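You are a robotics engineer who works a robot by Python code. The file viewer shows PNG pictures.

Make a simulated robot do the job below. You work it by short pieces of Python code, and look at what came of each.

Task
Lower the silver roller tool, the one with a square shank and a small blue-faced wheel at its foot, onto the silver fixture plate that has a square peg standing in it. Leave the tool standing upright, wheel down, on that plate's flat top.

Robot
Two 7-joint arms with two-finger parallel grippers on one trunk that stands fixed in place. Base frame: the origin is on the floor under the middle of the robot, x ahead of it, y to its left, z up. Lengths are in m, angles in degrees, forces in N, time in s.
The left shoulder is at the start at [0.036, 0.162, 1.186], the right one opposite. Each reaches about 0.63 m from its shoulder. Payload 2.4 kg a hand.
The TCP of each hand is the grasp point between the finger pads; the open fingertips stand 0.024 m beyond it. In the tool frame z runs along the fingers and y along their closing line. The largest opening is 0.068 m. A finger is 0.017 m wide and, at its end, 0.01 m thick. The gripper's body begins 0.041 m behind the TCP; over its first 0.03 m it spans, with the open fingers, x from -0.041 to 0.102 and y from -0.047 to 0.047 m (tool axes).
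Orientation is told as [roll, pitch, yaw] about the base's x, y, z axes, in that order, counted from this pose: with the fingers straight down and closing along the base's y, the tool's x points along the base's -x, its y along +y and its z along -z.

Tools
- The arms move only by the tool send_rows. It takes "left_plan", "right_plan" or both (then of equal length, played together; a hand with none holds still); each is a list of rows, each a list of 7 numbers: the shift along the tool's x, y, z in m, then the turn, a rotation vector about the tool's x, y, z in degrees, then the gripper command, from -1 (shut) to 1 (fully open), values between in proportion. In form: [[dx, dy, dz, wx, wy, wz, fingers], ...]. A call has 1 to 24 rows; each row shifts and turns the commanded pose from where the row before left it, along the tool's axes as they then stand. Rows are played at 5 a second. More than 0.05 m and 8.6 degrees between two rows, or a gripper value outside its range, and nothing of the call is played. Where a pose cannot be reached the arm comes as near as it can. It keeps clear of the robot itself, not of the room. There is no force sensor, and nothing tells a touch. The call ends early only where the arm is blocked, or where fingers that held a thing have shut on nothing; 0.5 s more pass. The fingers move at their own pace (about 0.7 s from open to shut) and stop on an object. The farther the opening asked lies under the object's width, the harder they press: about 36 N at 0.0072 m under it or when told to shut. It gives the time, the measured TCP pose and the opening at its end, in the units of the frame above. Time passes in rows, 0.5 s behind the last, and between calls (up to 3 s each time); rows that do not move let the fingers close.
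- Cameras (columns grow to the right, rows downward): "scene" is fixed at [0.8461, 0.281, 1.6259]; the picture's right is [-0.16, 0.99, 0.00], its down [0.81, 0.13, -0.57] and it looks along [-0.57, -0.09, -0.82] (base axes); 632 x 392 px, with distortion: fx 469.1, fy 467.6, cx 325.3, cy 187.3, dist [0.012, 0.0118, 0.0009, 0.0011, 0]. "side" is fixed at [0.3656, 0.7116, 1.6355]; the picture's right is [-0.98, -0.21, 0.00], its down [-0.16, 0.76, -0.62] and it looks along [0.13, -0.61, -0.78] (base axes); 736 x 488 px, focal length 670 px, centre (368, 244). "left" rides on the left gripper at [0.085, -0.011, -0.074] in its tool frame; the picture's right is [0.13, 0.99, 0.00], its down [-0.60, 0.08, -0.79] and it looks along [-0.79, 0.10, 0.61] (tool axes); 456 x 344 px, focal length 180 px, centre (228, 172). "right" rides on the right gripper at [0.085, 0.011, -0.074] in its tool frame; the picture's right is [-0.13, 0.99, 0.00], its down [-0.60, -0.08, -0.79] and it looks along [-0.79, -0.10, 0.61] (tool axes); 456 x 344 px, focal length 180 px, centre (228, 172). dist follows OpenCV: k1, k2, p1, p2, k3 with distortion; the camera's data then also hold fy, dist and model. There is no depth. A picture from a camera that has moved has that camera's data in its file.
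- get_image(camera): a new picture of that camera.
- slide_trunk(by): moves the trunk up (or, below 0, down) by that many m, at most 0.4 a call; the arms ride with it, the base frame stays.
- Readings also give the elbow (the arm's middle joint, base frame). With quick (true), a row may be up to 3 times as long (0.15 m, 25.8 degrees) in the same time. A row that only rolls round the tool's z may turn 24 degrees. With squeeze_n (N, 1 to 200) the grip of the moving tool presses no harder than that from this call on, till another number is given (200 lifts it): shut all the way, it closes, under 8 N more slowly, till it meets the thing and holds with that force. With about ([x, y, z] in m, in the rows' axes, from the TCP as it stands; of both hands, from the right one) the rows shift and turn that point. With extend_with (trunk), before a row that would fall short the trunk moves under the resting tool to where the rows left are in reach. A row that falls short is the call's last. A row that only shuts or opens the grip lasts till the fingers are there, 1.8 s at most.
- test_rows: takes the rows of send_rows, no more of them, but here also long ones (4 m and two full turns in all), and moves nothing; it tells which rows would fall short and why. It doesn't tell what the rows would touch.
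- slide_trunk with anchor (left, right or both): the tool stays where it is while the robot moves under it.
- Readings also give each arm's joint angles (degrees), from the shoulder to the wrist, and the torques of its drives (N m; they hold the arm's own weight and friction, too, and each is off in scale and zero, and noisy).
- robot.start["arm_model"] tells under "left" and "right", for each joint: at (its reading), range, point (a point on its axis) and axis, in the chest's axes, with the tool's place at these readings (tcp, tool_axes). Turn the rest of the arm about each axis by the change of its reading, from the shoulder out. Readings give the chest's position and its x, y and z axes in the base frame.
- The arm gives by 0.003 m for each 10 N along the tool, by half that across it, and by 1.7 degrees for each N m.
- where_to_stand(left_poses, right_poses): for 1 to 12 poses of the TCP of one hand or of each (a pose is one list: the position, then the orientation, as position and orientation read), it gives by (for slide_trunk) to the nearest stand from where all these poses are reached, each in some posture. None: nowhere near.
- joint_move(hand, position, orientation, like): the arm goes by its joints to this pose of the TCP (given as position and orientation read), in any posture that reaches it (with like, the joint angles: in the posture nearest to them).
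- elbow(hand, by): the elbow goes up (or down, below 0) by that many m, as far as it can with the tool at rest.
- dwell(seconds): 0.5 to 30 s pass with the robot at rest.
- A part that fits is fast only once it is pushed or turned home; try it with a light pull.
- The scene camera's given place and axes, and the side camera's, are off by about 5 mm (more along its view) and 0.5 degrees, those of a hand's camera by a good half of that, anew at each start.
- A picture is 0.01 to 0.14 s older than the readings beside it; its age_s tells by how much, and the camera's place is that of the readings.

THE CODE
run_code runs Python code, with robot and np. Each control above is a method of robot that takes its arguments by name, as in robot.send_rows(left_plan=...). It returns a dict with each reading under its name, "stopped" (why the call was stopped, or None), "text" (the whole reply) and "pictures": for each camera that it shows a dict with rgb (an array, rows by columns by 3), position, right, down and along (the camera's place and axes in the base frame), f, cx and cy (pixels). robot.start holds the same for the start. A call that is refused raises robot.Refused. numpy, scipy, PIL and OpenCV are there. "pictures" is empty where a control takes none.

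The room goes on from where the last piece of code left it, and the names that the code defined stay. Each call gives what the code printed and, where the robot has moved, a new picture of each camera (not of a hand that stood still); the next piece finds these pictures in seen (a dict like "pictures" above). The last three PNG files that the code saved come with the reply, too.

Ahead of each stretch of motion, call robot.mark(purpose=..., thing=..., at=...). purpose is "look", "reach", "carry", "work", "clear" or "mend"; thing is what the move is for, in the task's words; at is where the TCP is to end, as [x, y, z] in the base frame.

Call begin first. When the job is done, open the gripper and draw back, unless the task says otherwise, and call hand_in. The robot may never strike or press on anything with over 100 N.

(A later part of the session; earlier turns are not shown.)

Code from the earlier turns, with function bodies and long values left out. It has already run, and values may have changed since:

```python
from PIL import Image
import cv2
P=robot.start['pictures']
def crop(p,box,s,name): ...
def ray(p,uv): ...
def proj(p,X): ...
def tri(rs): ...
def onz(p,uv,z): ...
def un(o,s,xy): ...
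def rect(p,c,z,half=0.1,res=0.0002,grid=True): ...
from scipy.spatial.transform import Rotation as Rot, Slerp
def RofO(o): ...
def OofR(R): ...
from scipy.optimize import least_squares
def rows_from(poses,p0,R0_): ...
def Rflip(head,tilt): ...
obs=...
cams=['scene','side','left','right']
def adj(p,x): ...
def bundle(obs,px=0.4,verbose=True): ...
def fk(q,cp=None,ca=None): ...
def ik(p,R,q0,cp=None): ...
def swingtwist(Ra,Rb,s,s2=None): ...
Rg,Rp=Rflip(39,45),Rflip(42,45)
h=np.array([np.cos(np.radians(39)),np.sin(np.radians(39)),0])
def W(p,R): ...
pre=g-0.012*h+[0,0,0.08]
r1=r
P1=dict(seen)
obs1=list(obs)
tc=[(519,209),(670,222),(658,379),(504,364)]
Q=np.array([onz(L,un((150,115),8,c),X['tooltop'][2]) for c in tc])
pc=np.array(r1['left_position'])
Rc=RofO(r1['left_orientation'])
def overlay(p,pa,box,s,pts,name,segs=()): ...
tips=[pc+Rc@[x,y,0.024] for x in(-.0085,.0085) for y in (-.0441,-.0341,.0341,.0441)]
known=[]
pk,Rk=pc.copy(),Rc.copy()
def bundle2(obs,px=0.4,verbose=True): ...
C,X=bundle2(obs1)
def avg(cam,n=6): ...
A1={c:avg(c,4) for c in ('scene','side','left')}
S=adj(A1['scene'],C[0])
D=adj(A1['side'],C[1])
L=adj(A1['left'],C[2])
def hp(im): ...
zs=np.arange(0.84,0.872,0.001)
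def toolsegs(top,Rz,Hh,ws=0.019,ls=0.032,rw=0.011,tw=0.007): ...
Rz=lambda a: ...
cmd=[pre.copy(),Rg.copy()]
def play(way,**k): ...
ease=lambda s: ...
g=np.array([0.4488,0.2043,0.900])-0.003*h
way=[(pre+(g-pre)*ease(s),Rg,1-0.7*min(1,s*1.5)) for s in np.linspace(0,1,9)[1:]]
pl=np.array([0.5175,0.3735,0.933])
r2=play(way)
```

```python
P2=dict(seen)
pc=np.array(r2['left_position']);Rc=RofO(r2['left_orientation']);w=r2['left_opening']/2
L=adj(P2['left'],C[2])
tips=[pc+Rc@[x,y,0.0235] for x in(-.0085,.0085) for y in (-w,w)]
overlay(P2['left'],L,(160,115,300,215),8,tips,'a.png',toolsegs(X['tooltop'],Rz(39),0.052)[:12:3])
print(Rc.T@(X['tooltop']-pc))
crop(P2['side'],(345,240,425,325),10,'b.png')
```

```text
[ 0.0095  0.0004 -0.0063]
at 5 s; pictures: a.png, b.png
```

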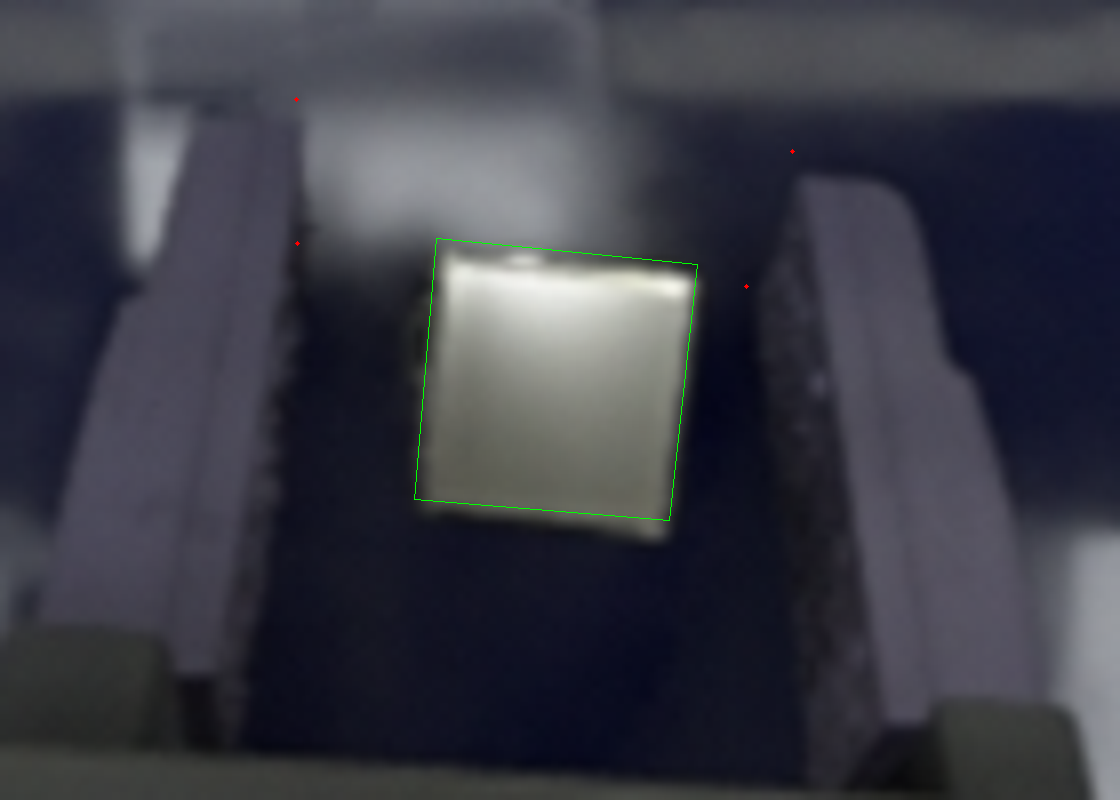

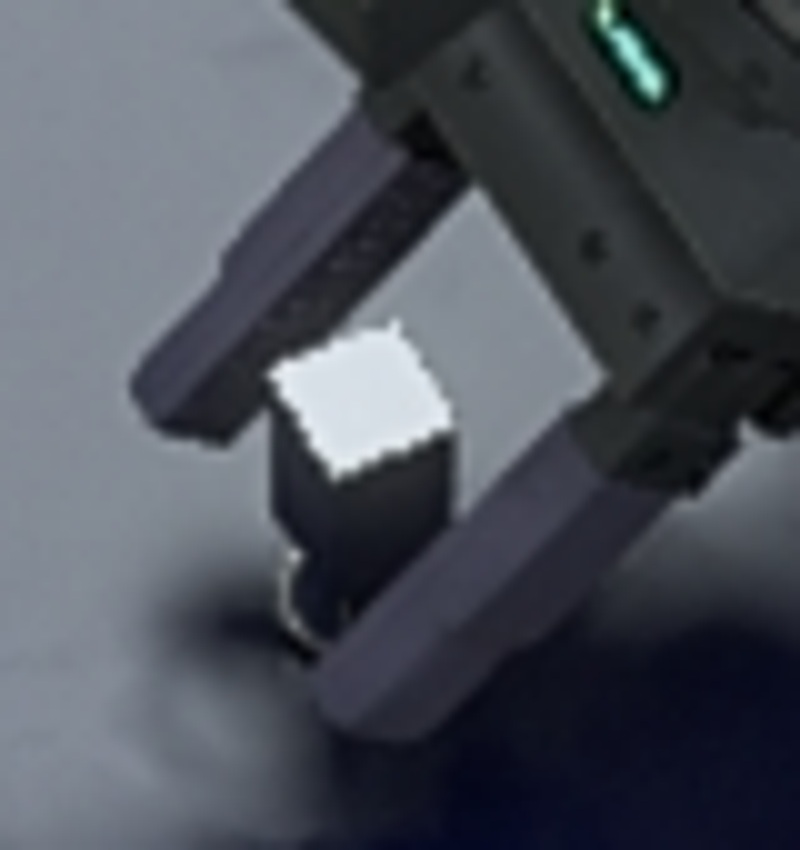

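```python
robot.mark(purpose='reach',thing='silver roller tool',at=[float(v) for v in g])
r3=play([(g,Rg,-1)],squeeze_n=25)
P3=r3['pictures']
crop(P3['left'],(160,115,300,215),8,'a.png')
crop(P3['side'],(345,240,425,325),10,'b.png')
```

```text
None cmd [0.4465 0.2024 0.9   ] [   0.   45. -141.]
t 6.9
left_position [0.4472, 0.2021, 0.9002]
left_orientation [0.5, 45.0, -140.5]
left_opening 0.0187
left_joint angles [55.8, 37.3, -75.4, 92.0, 14.6, -85.5, -82.3]
left_joint torques [7.31, -0.54, 3.54, 0.46, -0.41, -0.03, -0.01]
chest position [0.0206, 0.0009, 1.1858]
Traceback (most recent call last):
  File "code15", line 5, in <module>
    crop(P3['left'],(160,115,300,215),8,'a.png')
         ~~^^^^^^^^
KeyError: 'left'
at 7 s; pictures: scene, left, side
```

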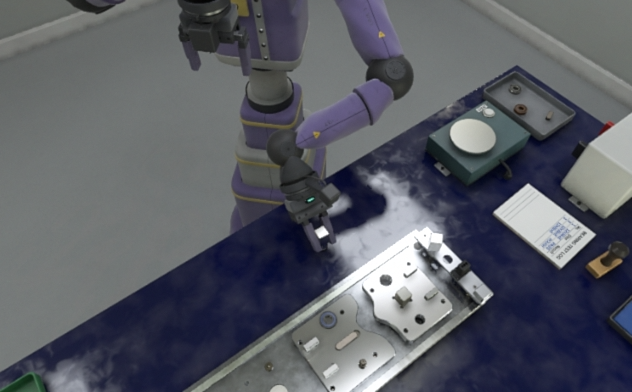

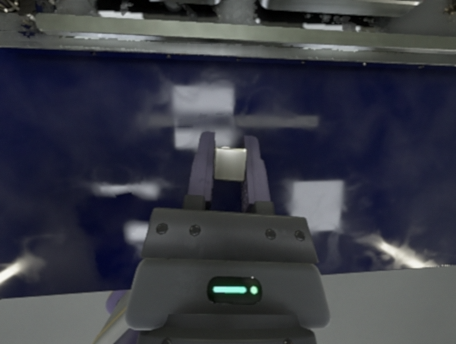

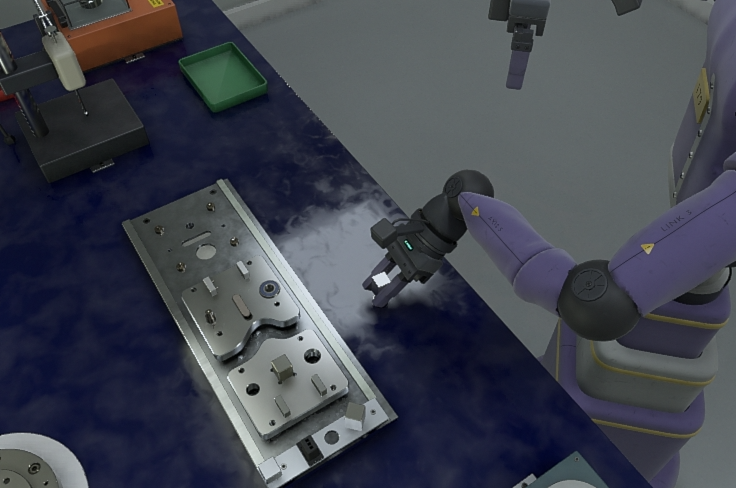

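```python
P3=dict(seen)
h45=np.array([1,1,0])/2**.5;u45=np.array([-1,1,0])/2**.5
spot=np.array([0.5411,0.3509,0.892])+0.037*u45
pl=spot-0.002*h45+[0,0,0.041]
hov=pl+[0,0,0.025]
robot.mark(purpose='carry',thing='silver roller tool',at=[float(v) for v in pl])
def bez(Ps,s): return (1-s)**3*Ps[0]+3*s*(1-s)**2*Ps[1]+3*s*s*(1-s)*Ps[2]+s**3*Ps[3]
Ps=[g,g+[0,0,0.10],hov+[0,0,0.05],hov]
way=[]
for t in np.linspace(0,1,17)[1:]:
    s=0.6*ease(t)+0.4*t
    way.append((bez(Ps,s),Rflip(39+6*ease(s),45),-1))
tr=robot.test_rows(left_plan=rows_from(way+[(pl-[0,0,0.003],Rflip(45,45),-1)],*cmd))['text'];print(tr)
if 'every row is in reach' in tr: r4=play(way)
```

```text
every row is in reach
None cmd [0.5135 0.3756 0.958 ] [   0.   45. -135.]
t 11.0
left_position [0.5131, 0.3756, 0.9598]
left_orientation [-0.2, 45.1, -134.9]
left_opening 0.0187
left_joint angles [66.4, 45.1, -66.1, 61.1, 29.2, -63.6, -109.3]
left_joint torques [8.43, 1.54, 3.61, 0.19, -0.56, 0.15, -0.01]
chest position [0.023, 0.0028, 1.187]
at 11 s; pictures: scene, left, side
```

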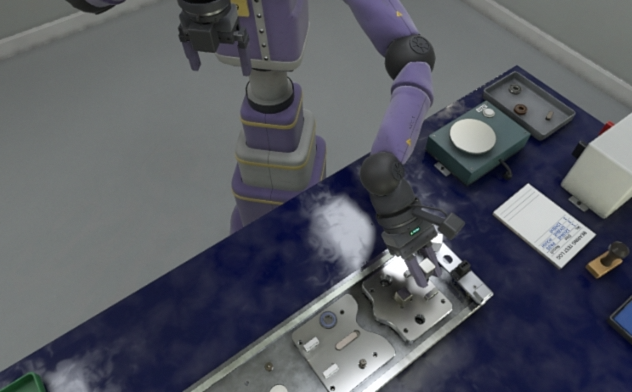

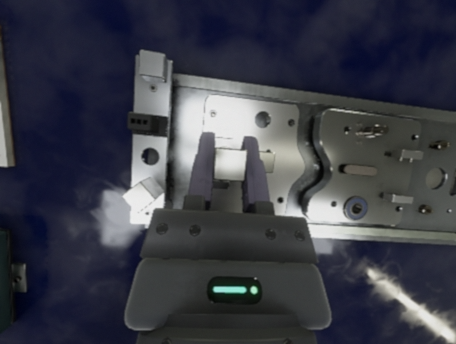

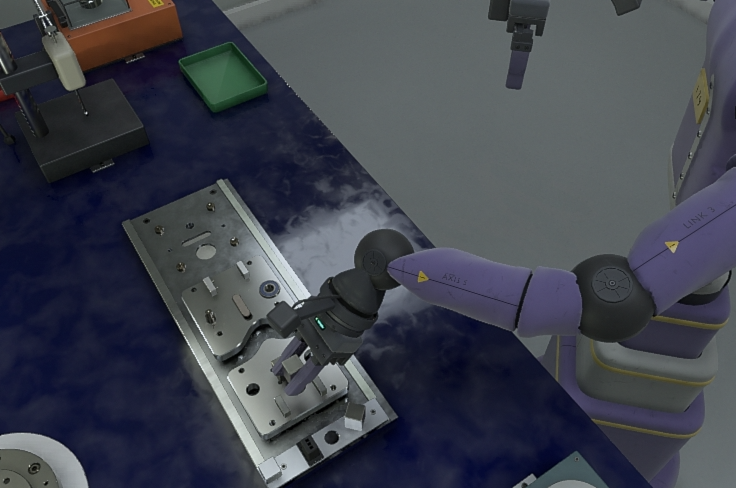

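```python
P4=dict(seen)
pc=np.array(r4['left_position']);Rc=RofO(r4['left_orientation'])
top_t=np.array([0.009,0.0,-0.0067])
top=pc+Rc@top_t;print(top,spot)
L=adj(P4['left'],C[2]);S=adj(P4['scene'],C[0]);D=adj(P4['side'],C[1])
pts=[X[k] for k in X]
circ=[spot+0.011*np.array([np.cos(t),np.sin(t),0]) for t in np.linspace(0,2*np.pi,33)]
overlay(P4['left'],L,(120,80,400,240),5,pts,'a.png',toolsegs(top,Rz(45),0.052)[:12:3]+list(zip(circ[:-1],circ[1:])))
overlay(P4['side'],D,(220,320,380,450),7,pts,'b.png',toolsegs(top,Rz(45),0.052))
overlay(P4['scene'],S,(355,230,485,345),8,pts,'c.png',toolsegs(top,Rz(45),0.052))
```

```text
[0.5143 0.3767 0.9709] [0.5149 0.3771 0.892 ]
at 11 s; pictures: a.png, b.png, c.png
```

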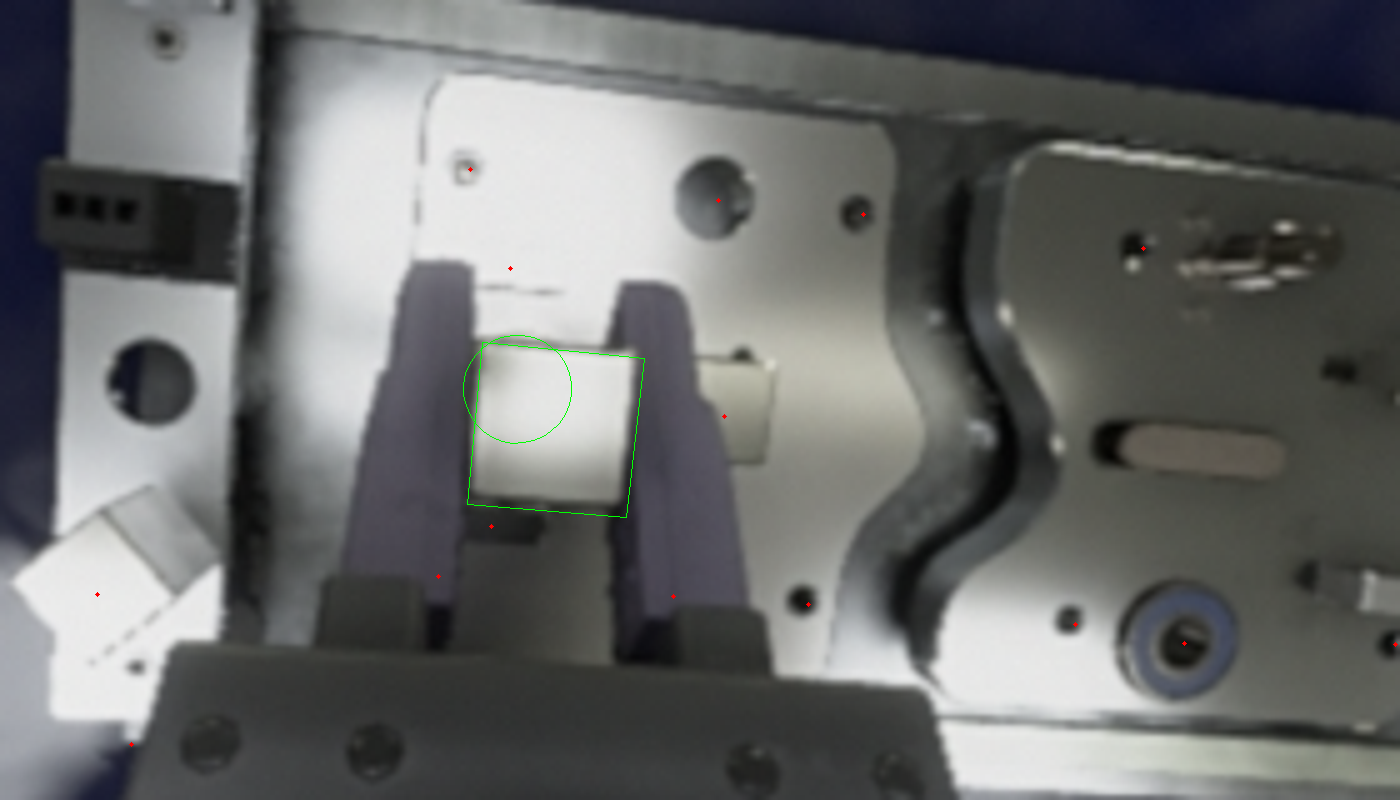

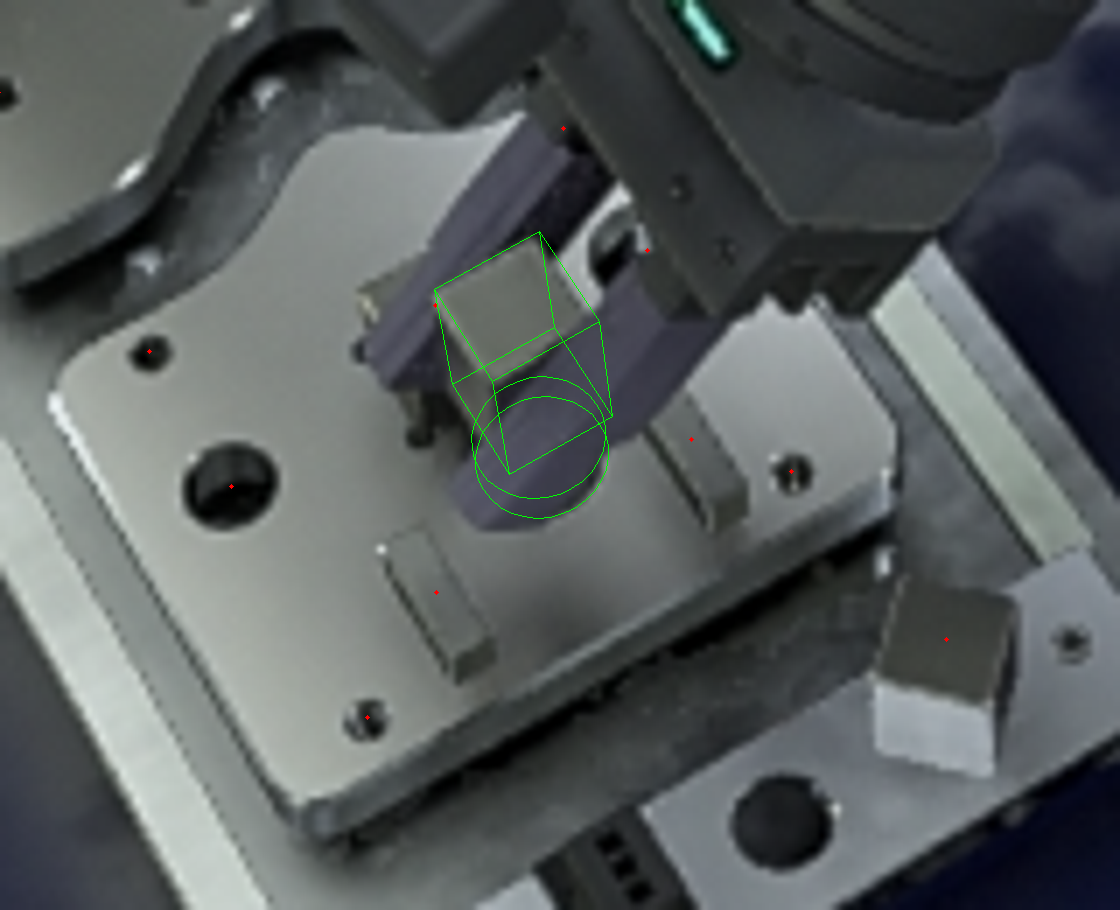

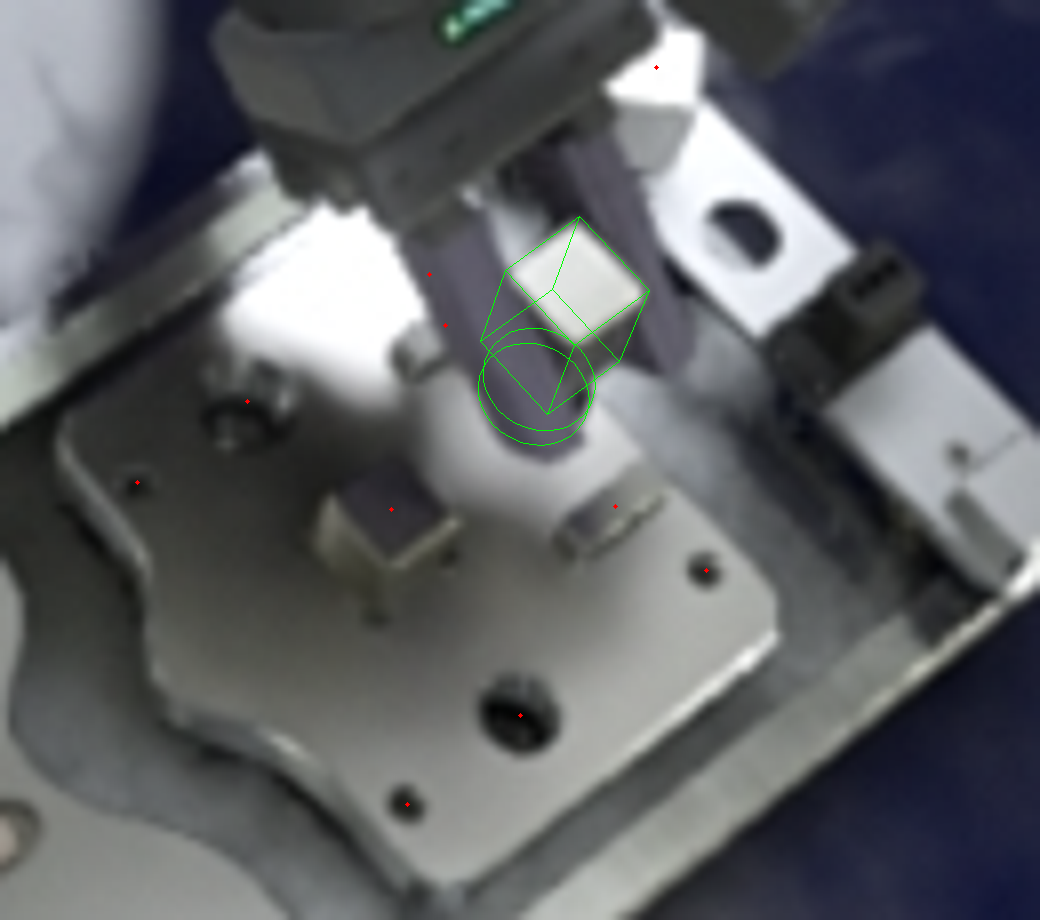

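```python
a=cmd[0].copy();Rp=cmd[1]
b=a+0.001*u45+0.0005*h45+[0,0,-0.0276]
robot.mark(purpose='carry',thing='silver roller tool',at=[float(v) for v in pc+(b-a)])
r5=play([(a+(b-a)*s,Rp,-1) for s in (0.12,0.36,0.6,0.78,0.89,0.96,1.0)])
print('expected',pc+(b-a))
```

```text
None cmd [0.5132 0.3767 0.9304] [   0.   45. -135.]
t 12.6
left_position [0.5127, 0.3769, 0.9333]
left_orientation [0.0, 45.2, -134.9]
left_opening 0.0187
left_joint angles [64.1, 42.5, -66.6, 55.4, 27.6, -58.5, -108.4]
left_joint torques [6.55, 0.96, 2.18, -0.37, -0.11, -0.15, -0.05]
chest position [0.0211, 0.0017, 1.186]
expected [0.5127 0.3767 0.9322]
at 13 s; pictures: scene, left, side
```

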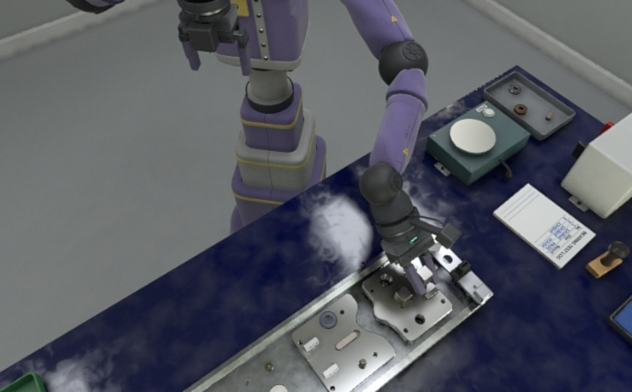

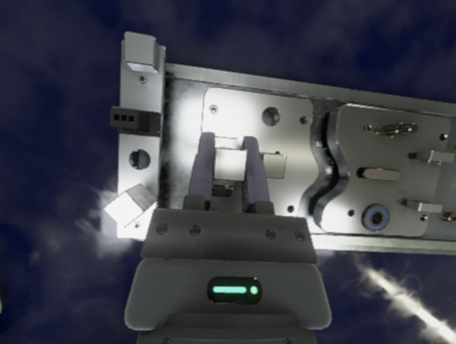

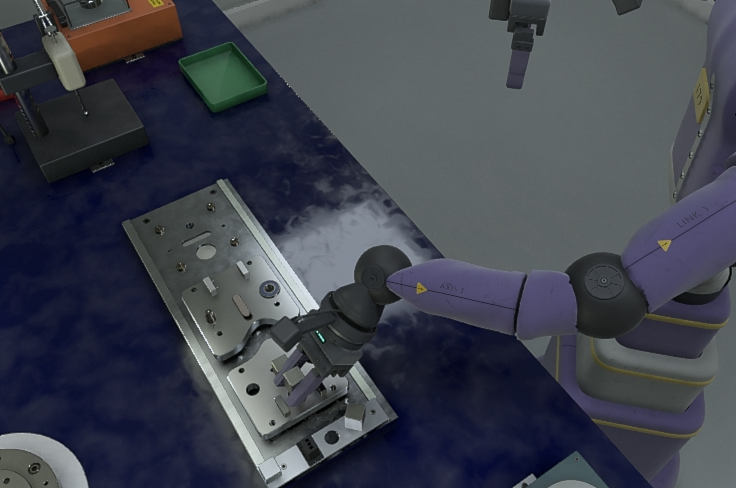

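```python
P5=dict(seen)
q=np.array(r5['left_joint angles']);J=np.array([(fk(q+np.eye(7)[i]*0.1)[0]-fk(q)[0])/np.radians(0.1) for i in range(7)])
print('force on hand',-np.linalg.lstsq(J,np.array(r5['left_joint torques'])-r4['left_joint torques'],rcond=None)[0])
pc=np.array(r5['left_position']);Rc=RofO(r5['left_orientation']);top=pc+Rc@top_t
print(top,'u from peg',(top-X['peg'])@u45,'across',(top-X['peg'])@h45)
Image.fromarray(np.hstack([cv2.resize(p['left']['rgb'][115:215,185:295],None,fx=6,fy=6,interpolation=cv2.INTER_CUBIC) for p in (P3,P5)])).save('a.png')
crop(P5['side'],(220,320,380,450),7,'b.png')
crop(P5['scene'],(355,230,485,345),8,'c.png')
```

```text
force on hand [-0.3568 -0.2057  4.7905]
[0.5138 0.378  0.9444] u from peg 0.038466864627417004 across 0.0003056944204151254
at 13 s; pictures: a.png, b.png, c.png
```

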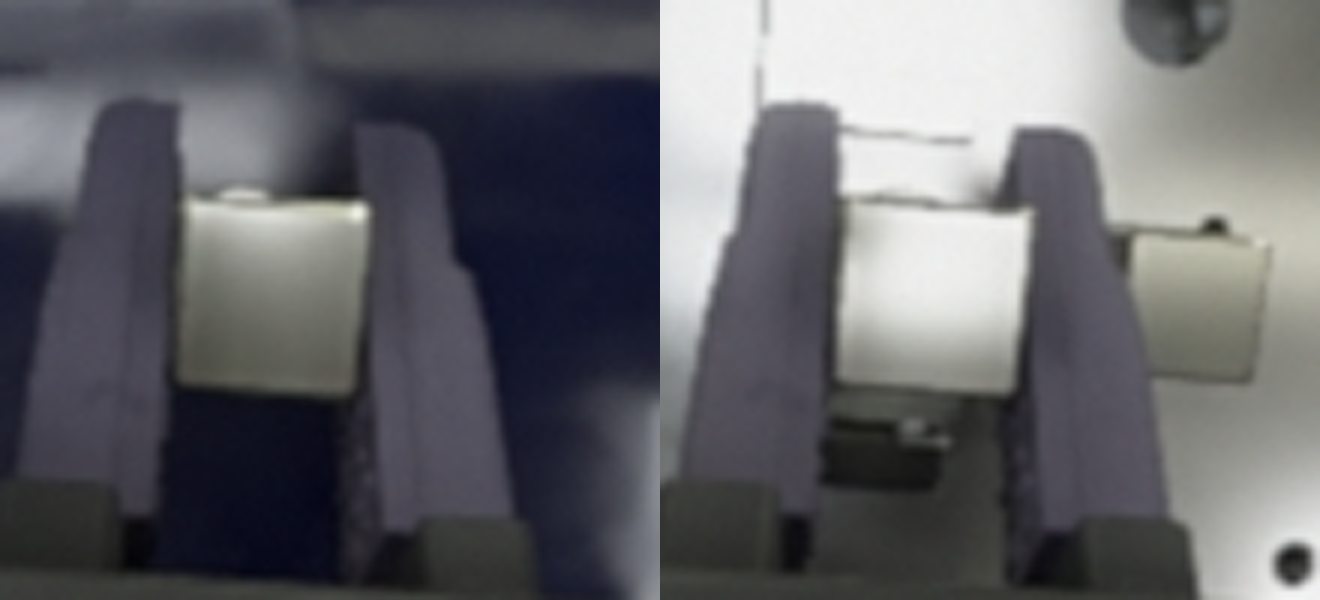

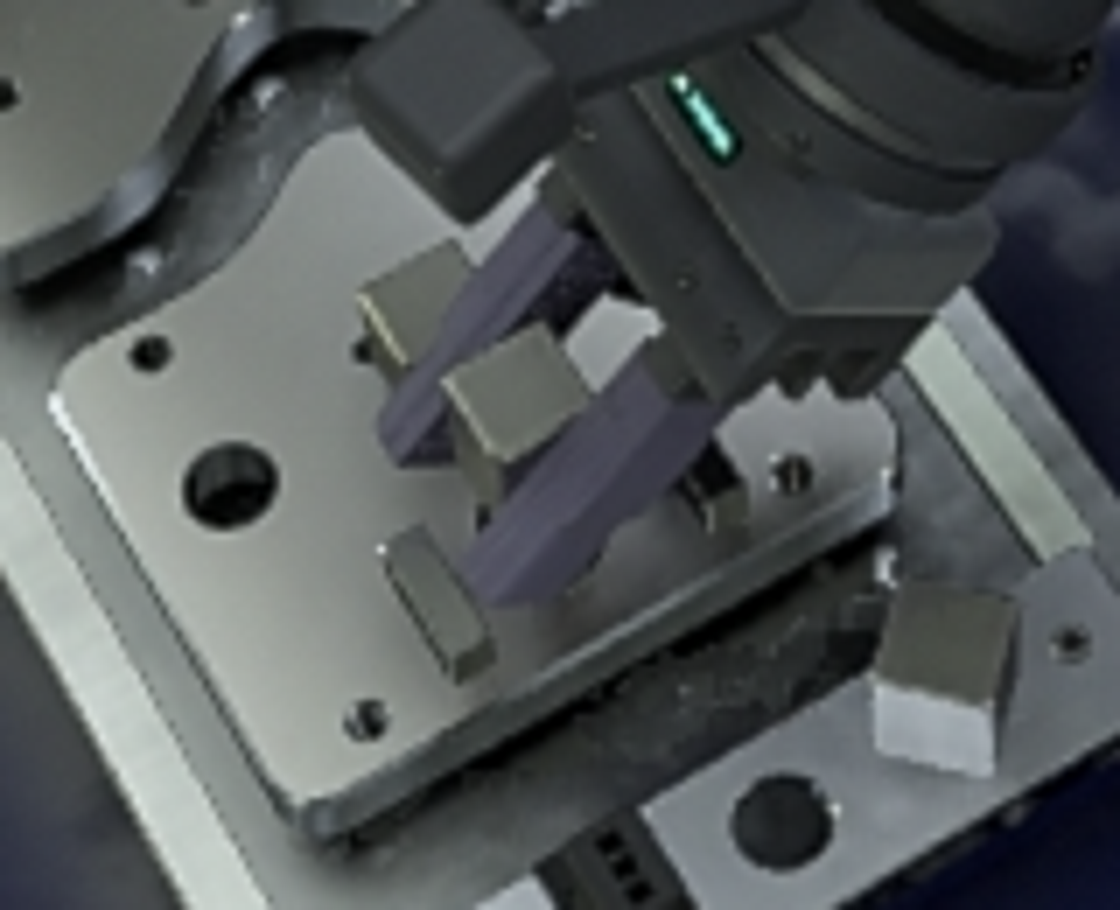

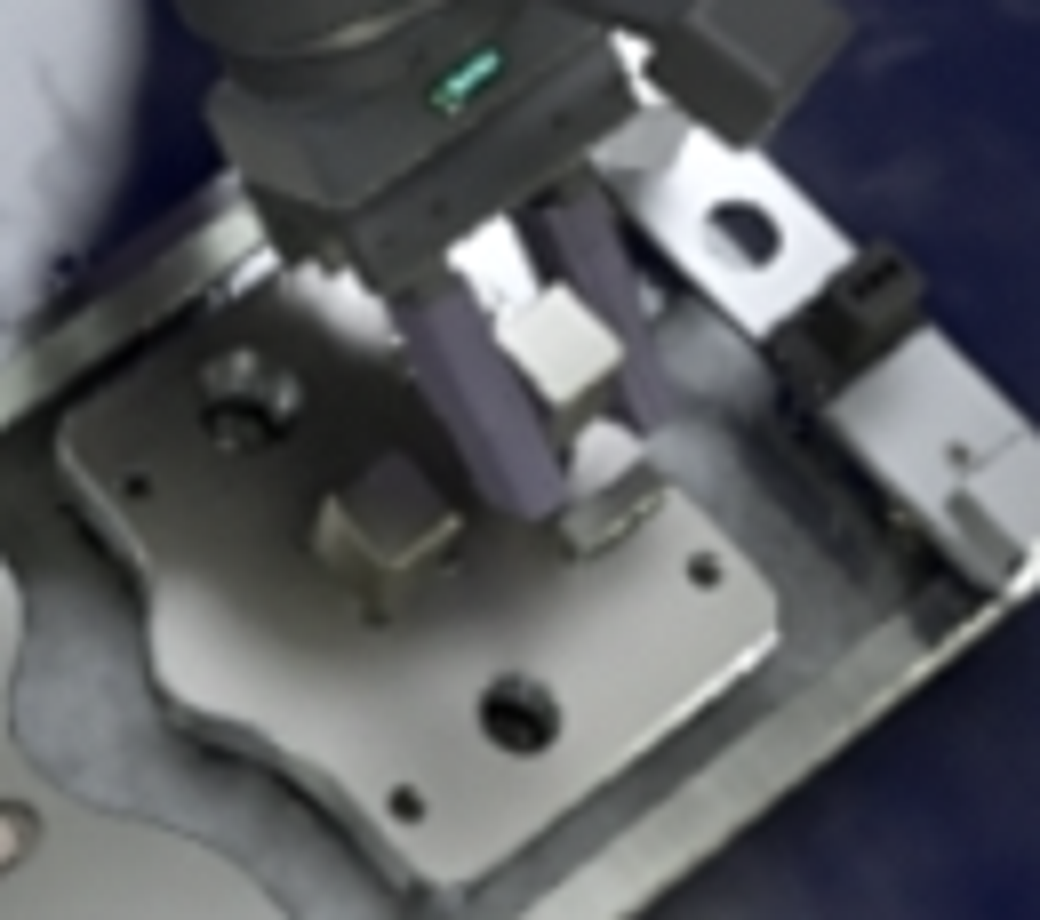

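```python
a=cmd[0].copy();e=a-0.085*h45+[0,0,0.125]
robot.mark(purpose='clear',thing='silver roller tool',at=[float(v) for v in e])
r6=play([(a,Rp,-0.14)])
if r6['left_opening']>0.026:
    Ps=[a,a+[0,0,0.04]-0.01*h45,e-[0,0,0.035]+0.04*h45,e]
    way=[]
    for t in np.linspace(0,1,10)[1:]:
        p=bez(Ps,ease(t));way.append((p,Rp,-0.14+1.14*float(np.clip((p[2]-a[2]-0.02)/0.06,0,1))))
    r7=play(way)
```

```text
None cmd [0.5132 0.3767 0.9304] [   0.   45. -135.]
t 13.5
left_position [0.5129, 0.378, 0.9309]
left_orientation [-0.1, 45.1, -134.9]
left_opening 0.029
left_joint angles [64.0, 42.3, -66.7, 55.2, 27.6, -58.3, -108.3]
left_joint torques [8.67, 0.79, 3.12, 0.04, -0.43, 0.2, -0.01]
chest position [0.0221, 0.0027, 1.1865]
None cmd [0.4531 0.3166 1.0554] [   0.   45. -135.]
t 16.4
left_position [0.4528, 0.3145, 1.0545]
left_orientation [0.0, 45.0, -135.0]
left_opening 0.0679
left_joint angles [70.8, 56.4, -61.5, 100.2, 34.0, -93.9, -101.4]
left_joint torques [7.44, 1.24, 4.34, 0.04, -0.56, 0.03, 0.04]
chest position [0.0219, 0.0028, 1.1865]
at 16 s; pictures: scene, left, side
```

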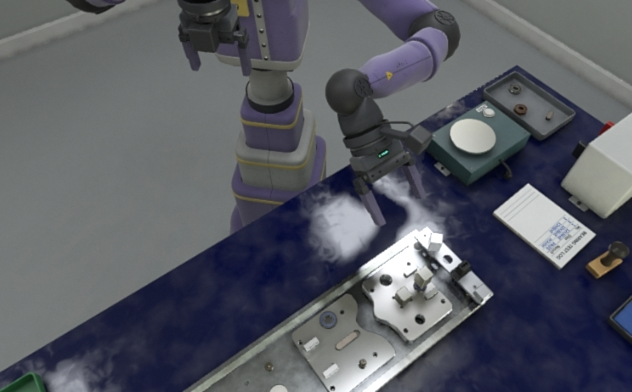

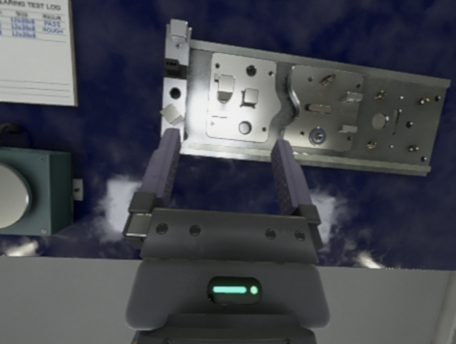

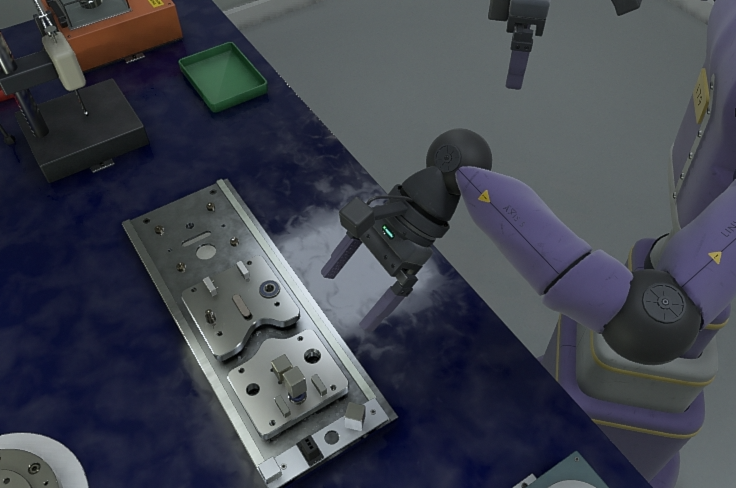

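```python
E={c:robot.get_image(camera=c)['pictures'][c] for c in ('scene','side','left')}
crop(E['side'],(220,320,380,450),7,'a.png')
overlay(E['scene'],S,(355,230,485,345),8,pts,'b.png',toolsegs(top,Rz(45),0.052))
Image.fromarray(np.clip(np.abs(E['side']['rgb'].astype(int)-P['side']['rgb'])*3,0,255).astype('u1')).save('c.png')
```

```text
at 16 s; pictures: a.png, b.png, c.png
```

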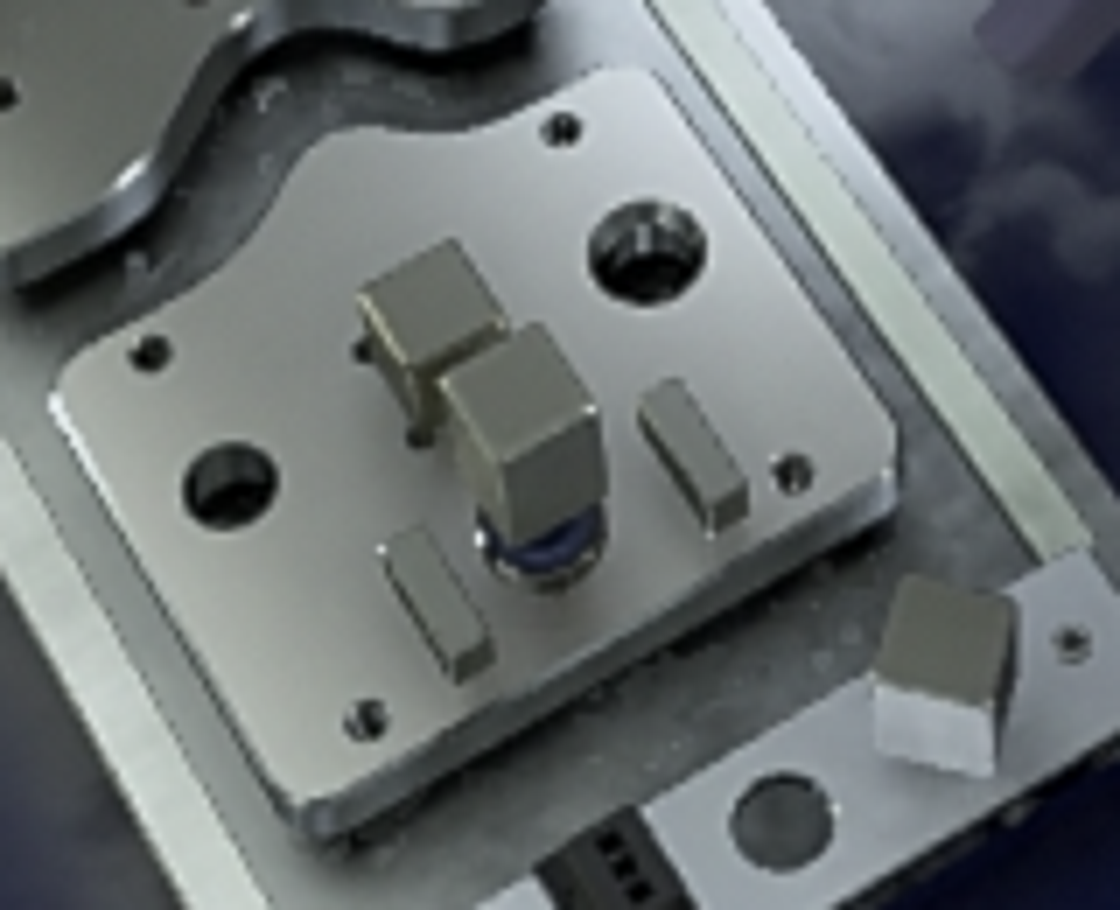

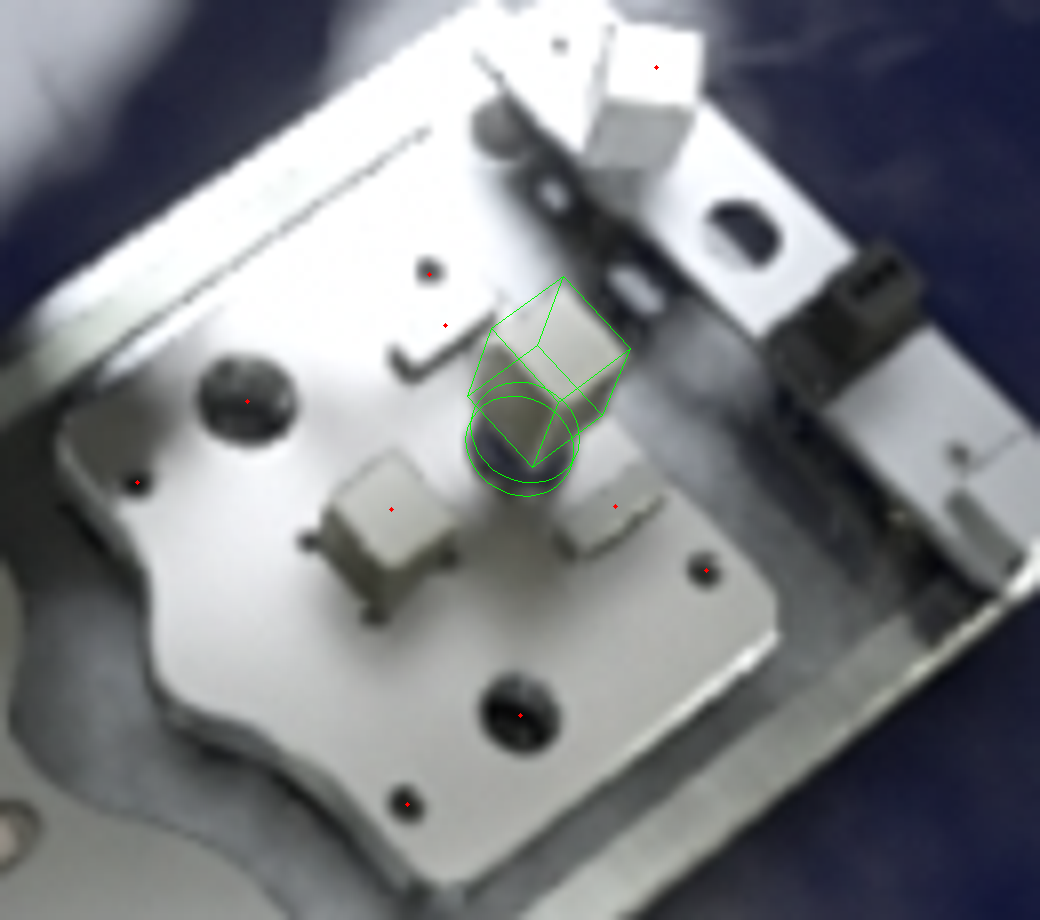

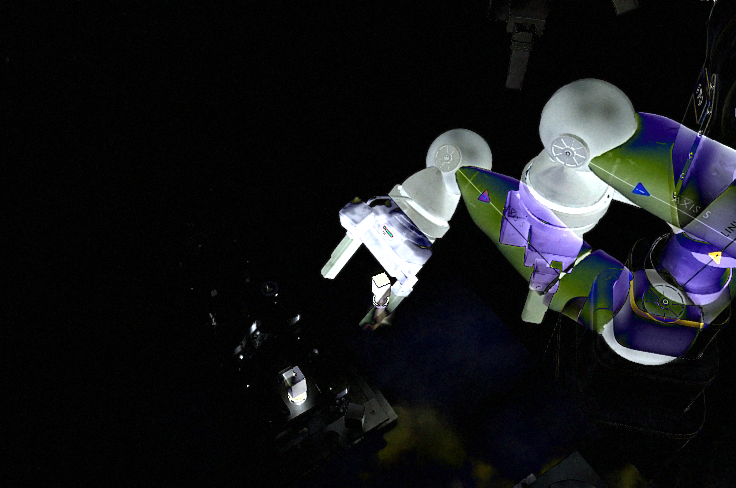

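Request:
hand_in()

```text
Handed in.
```

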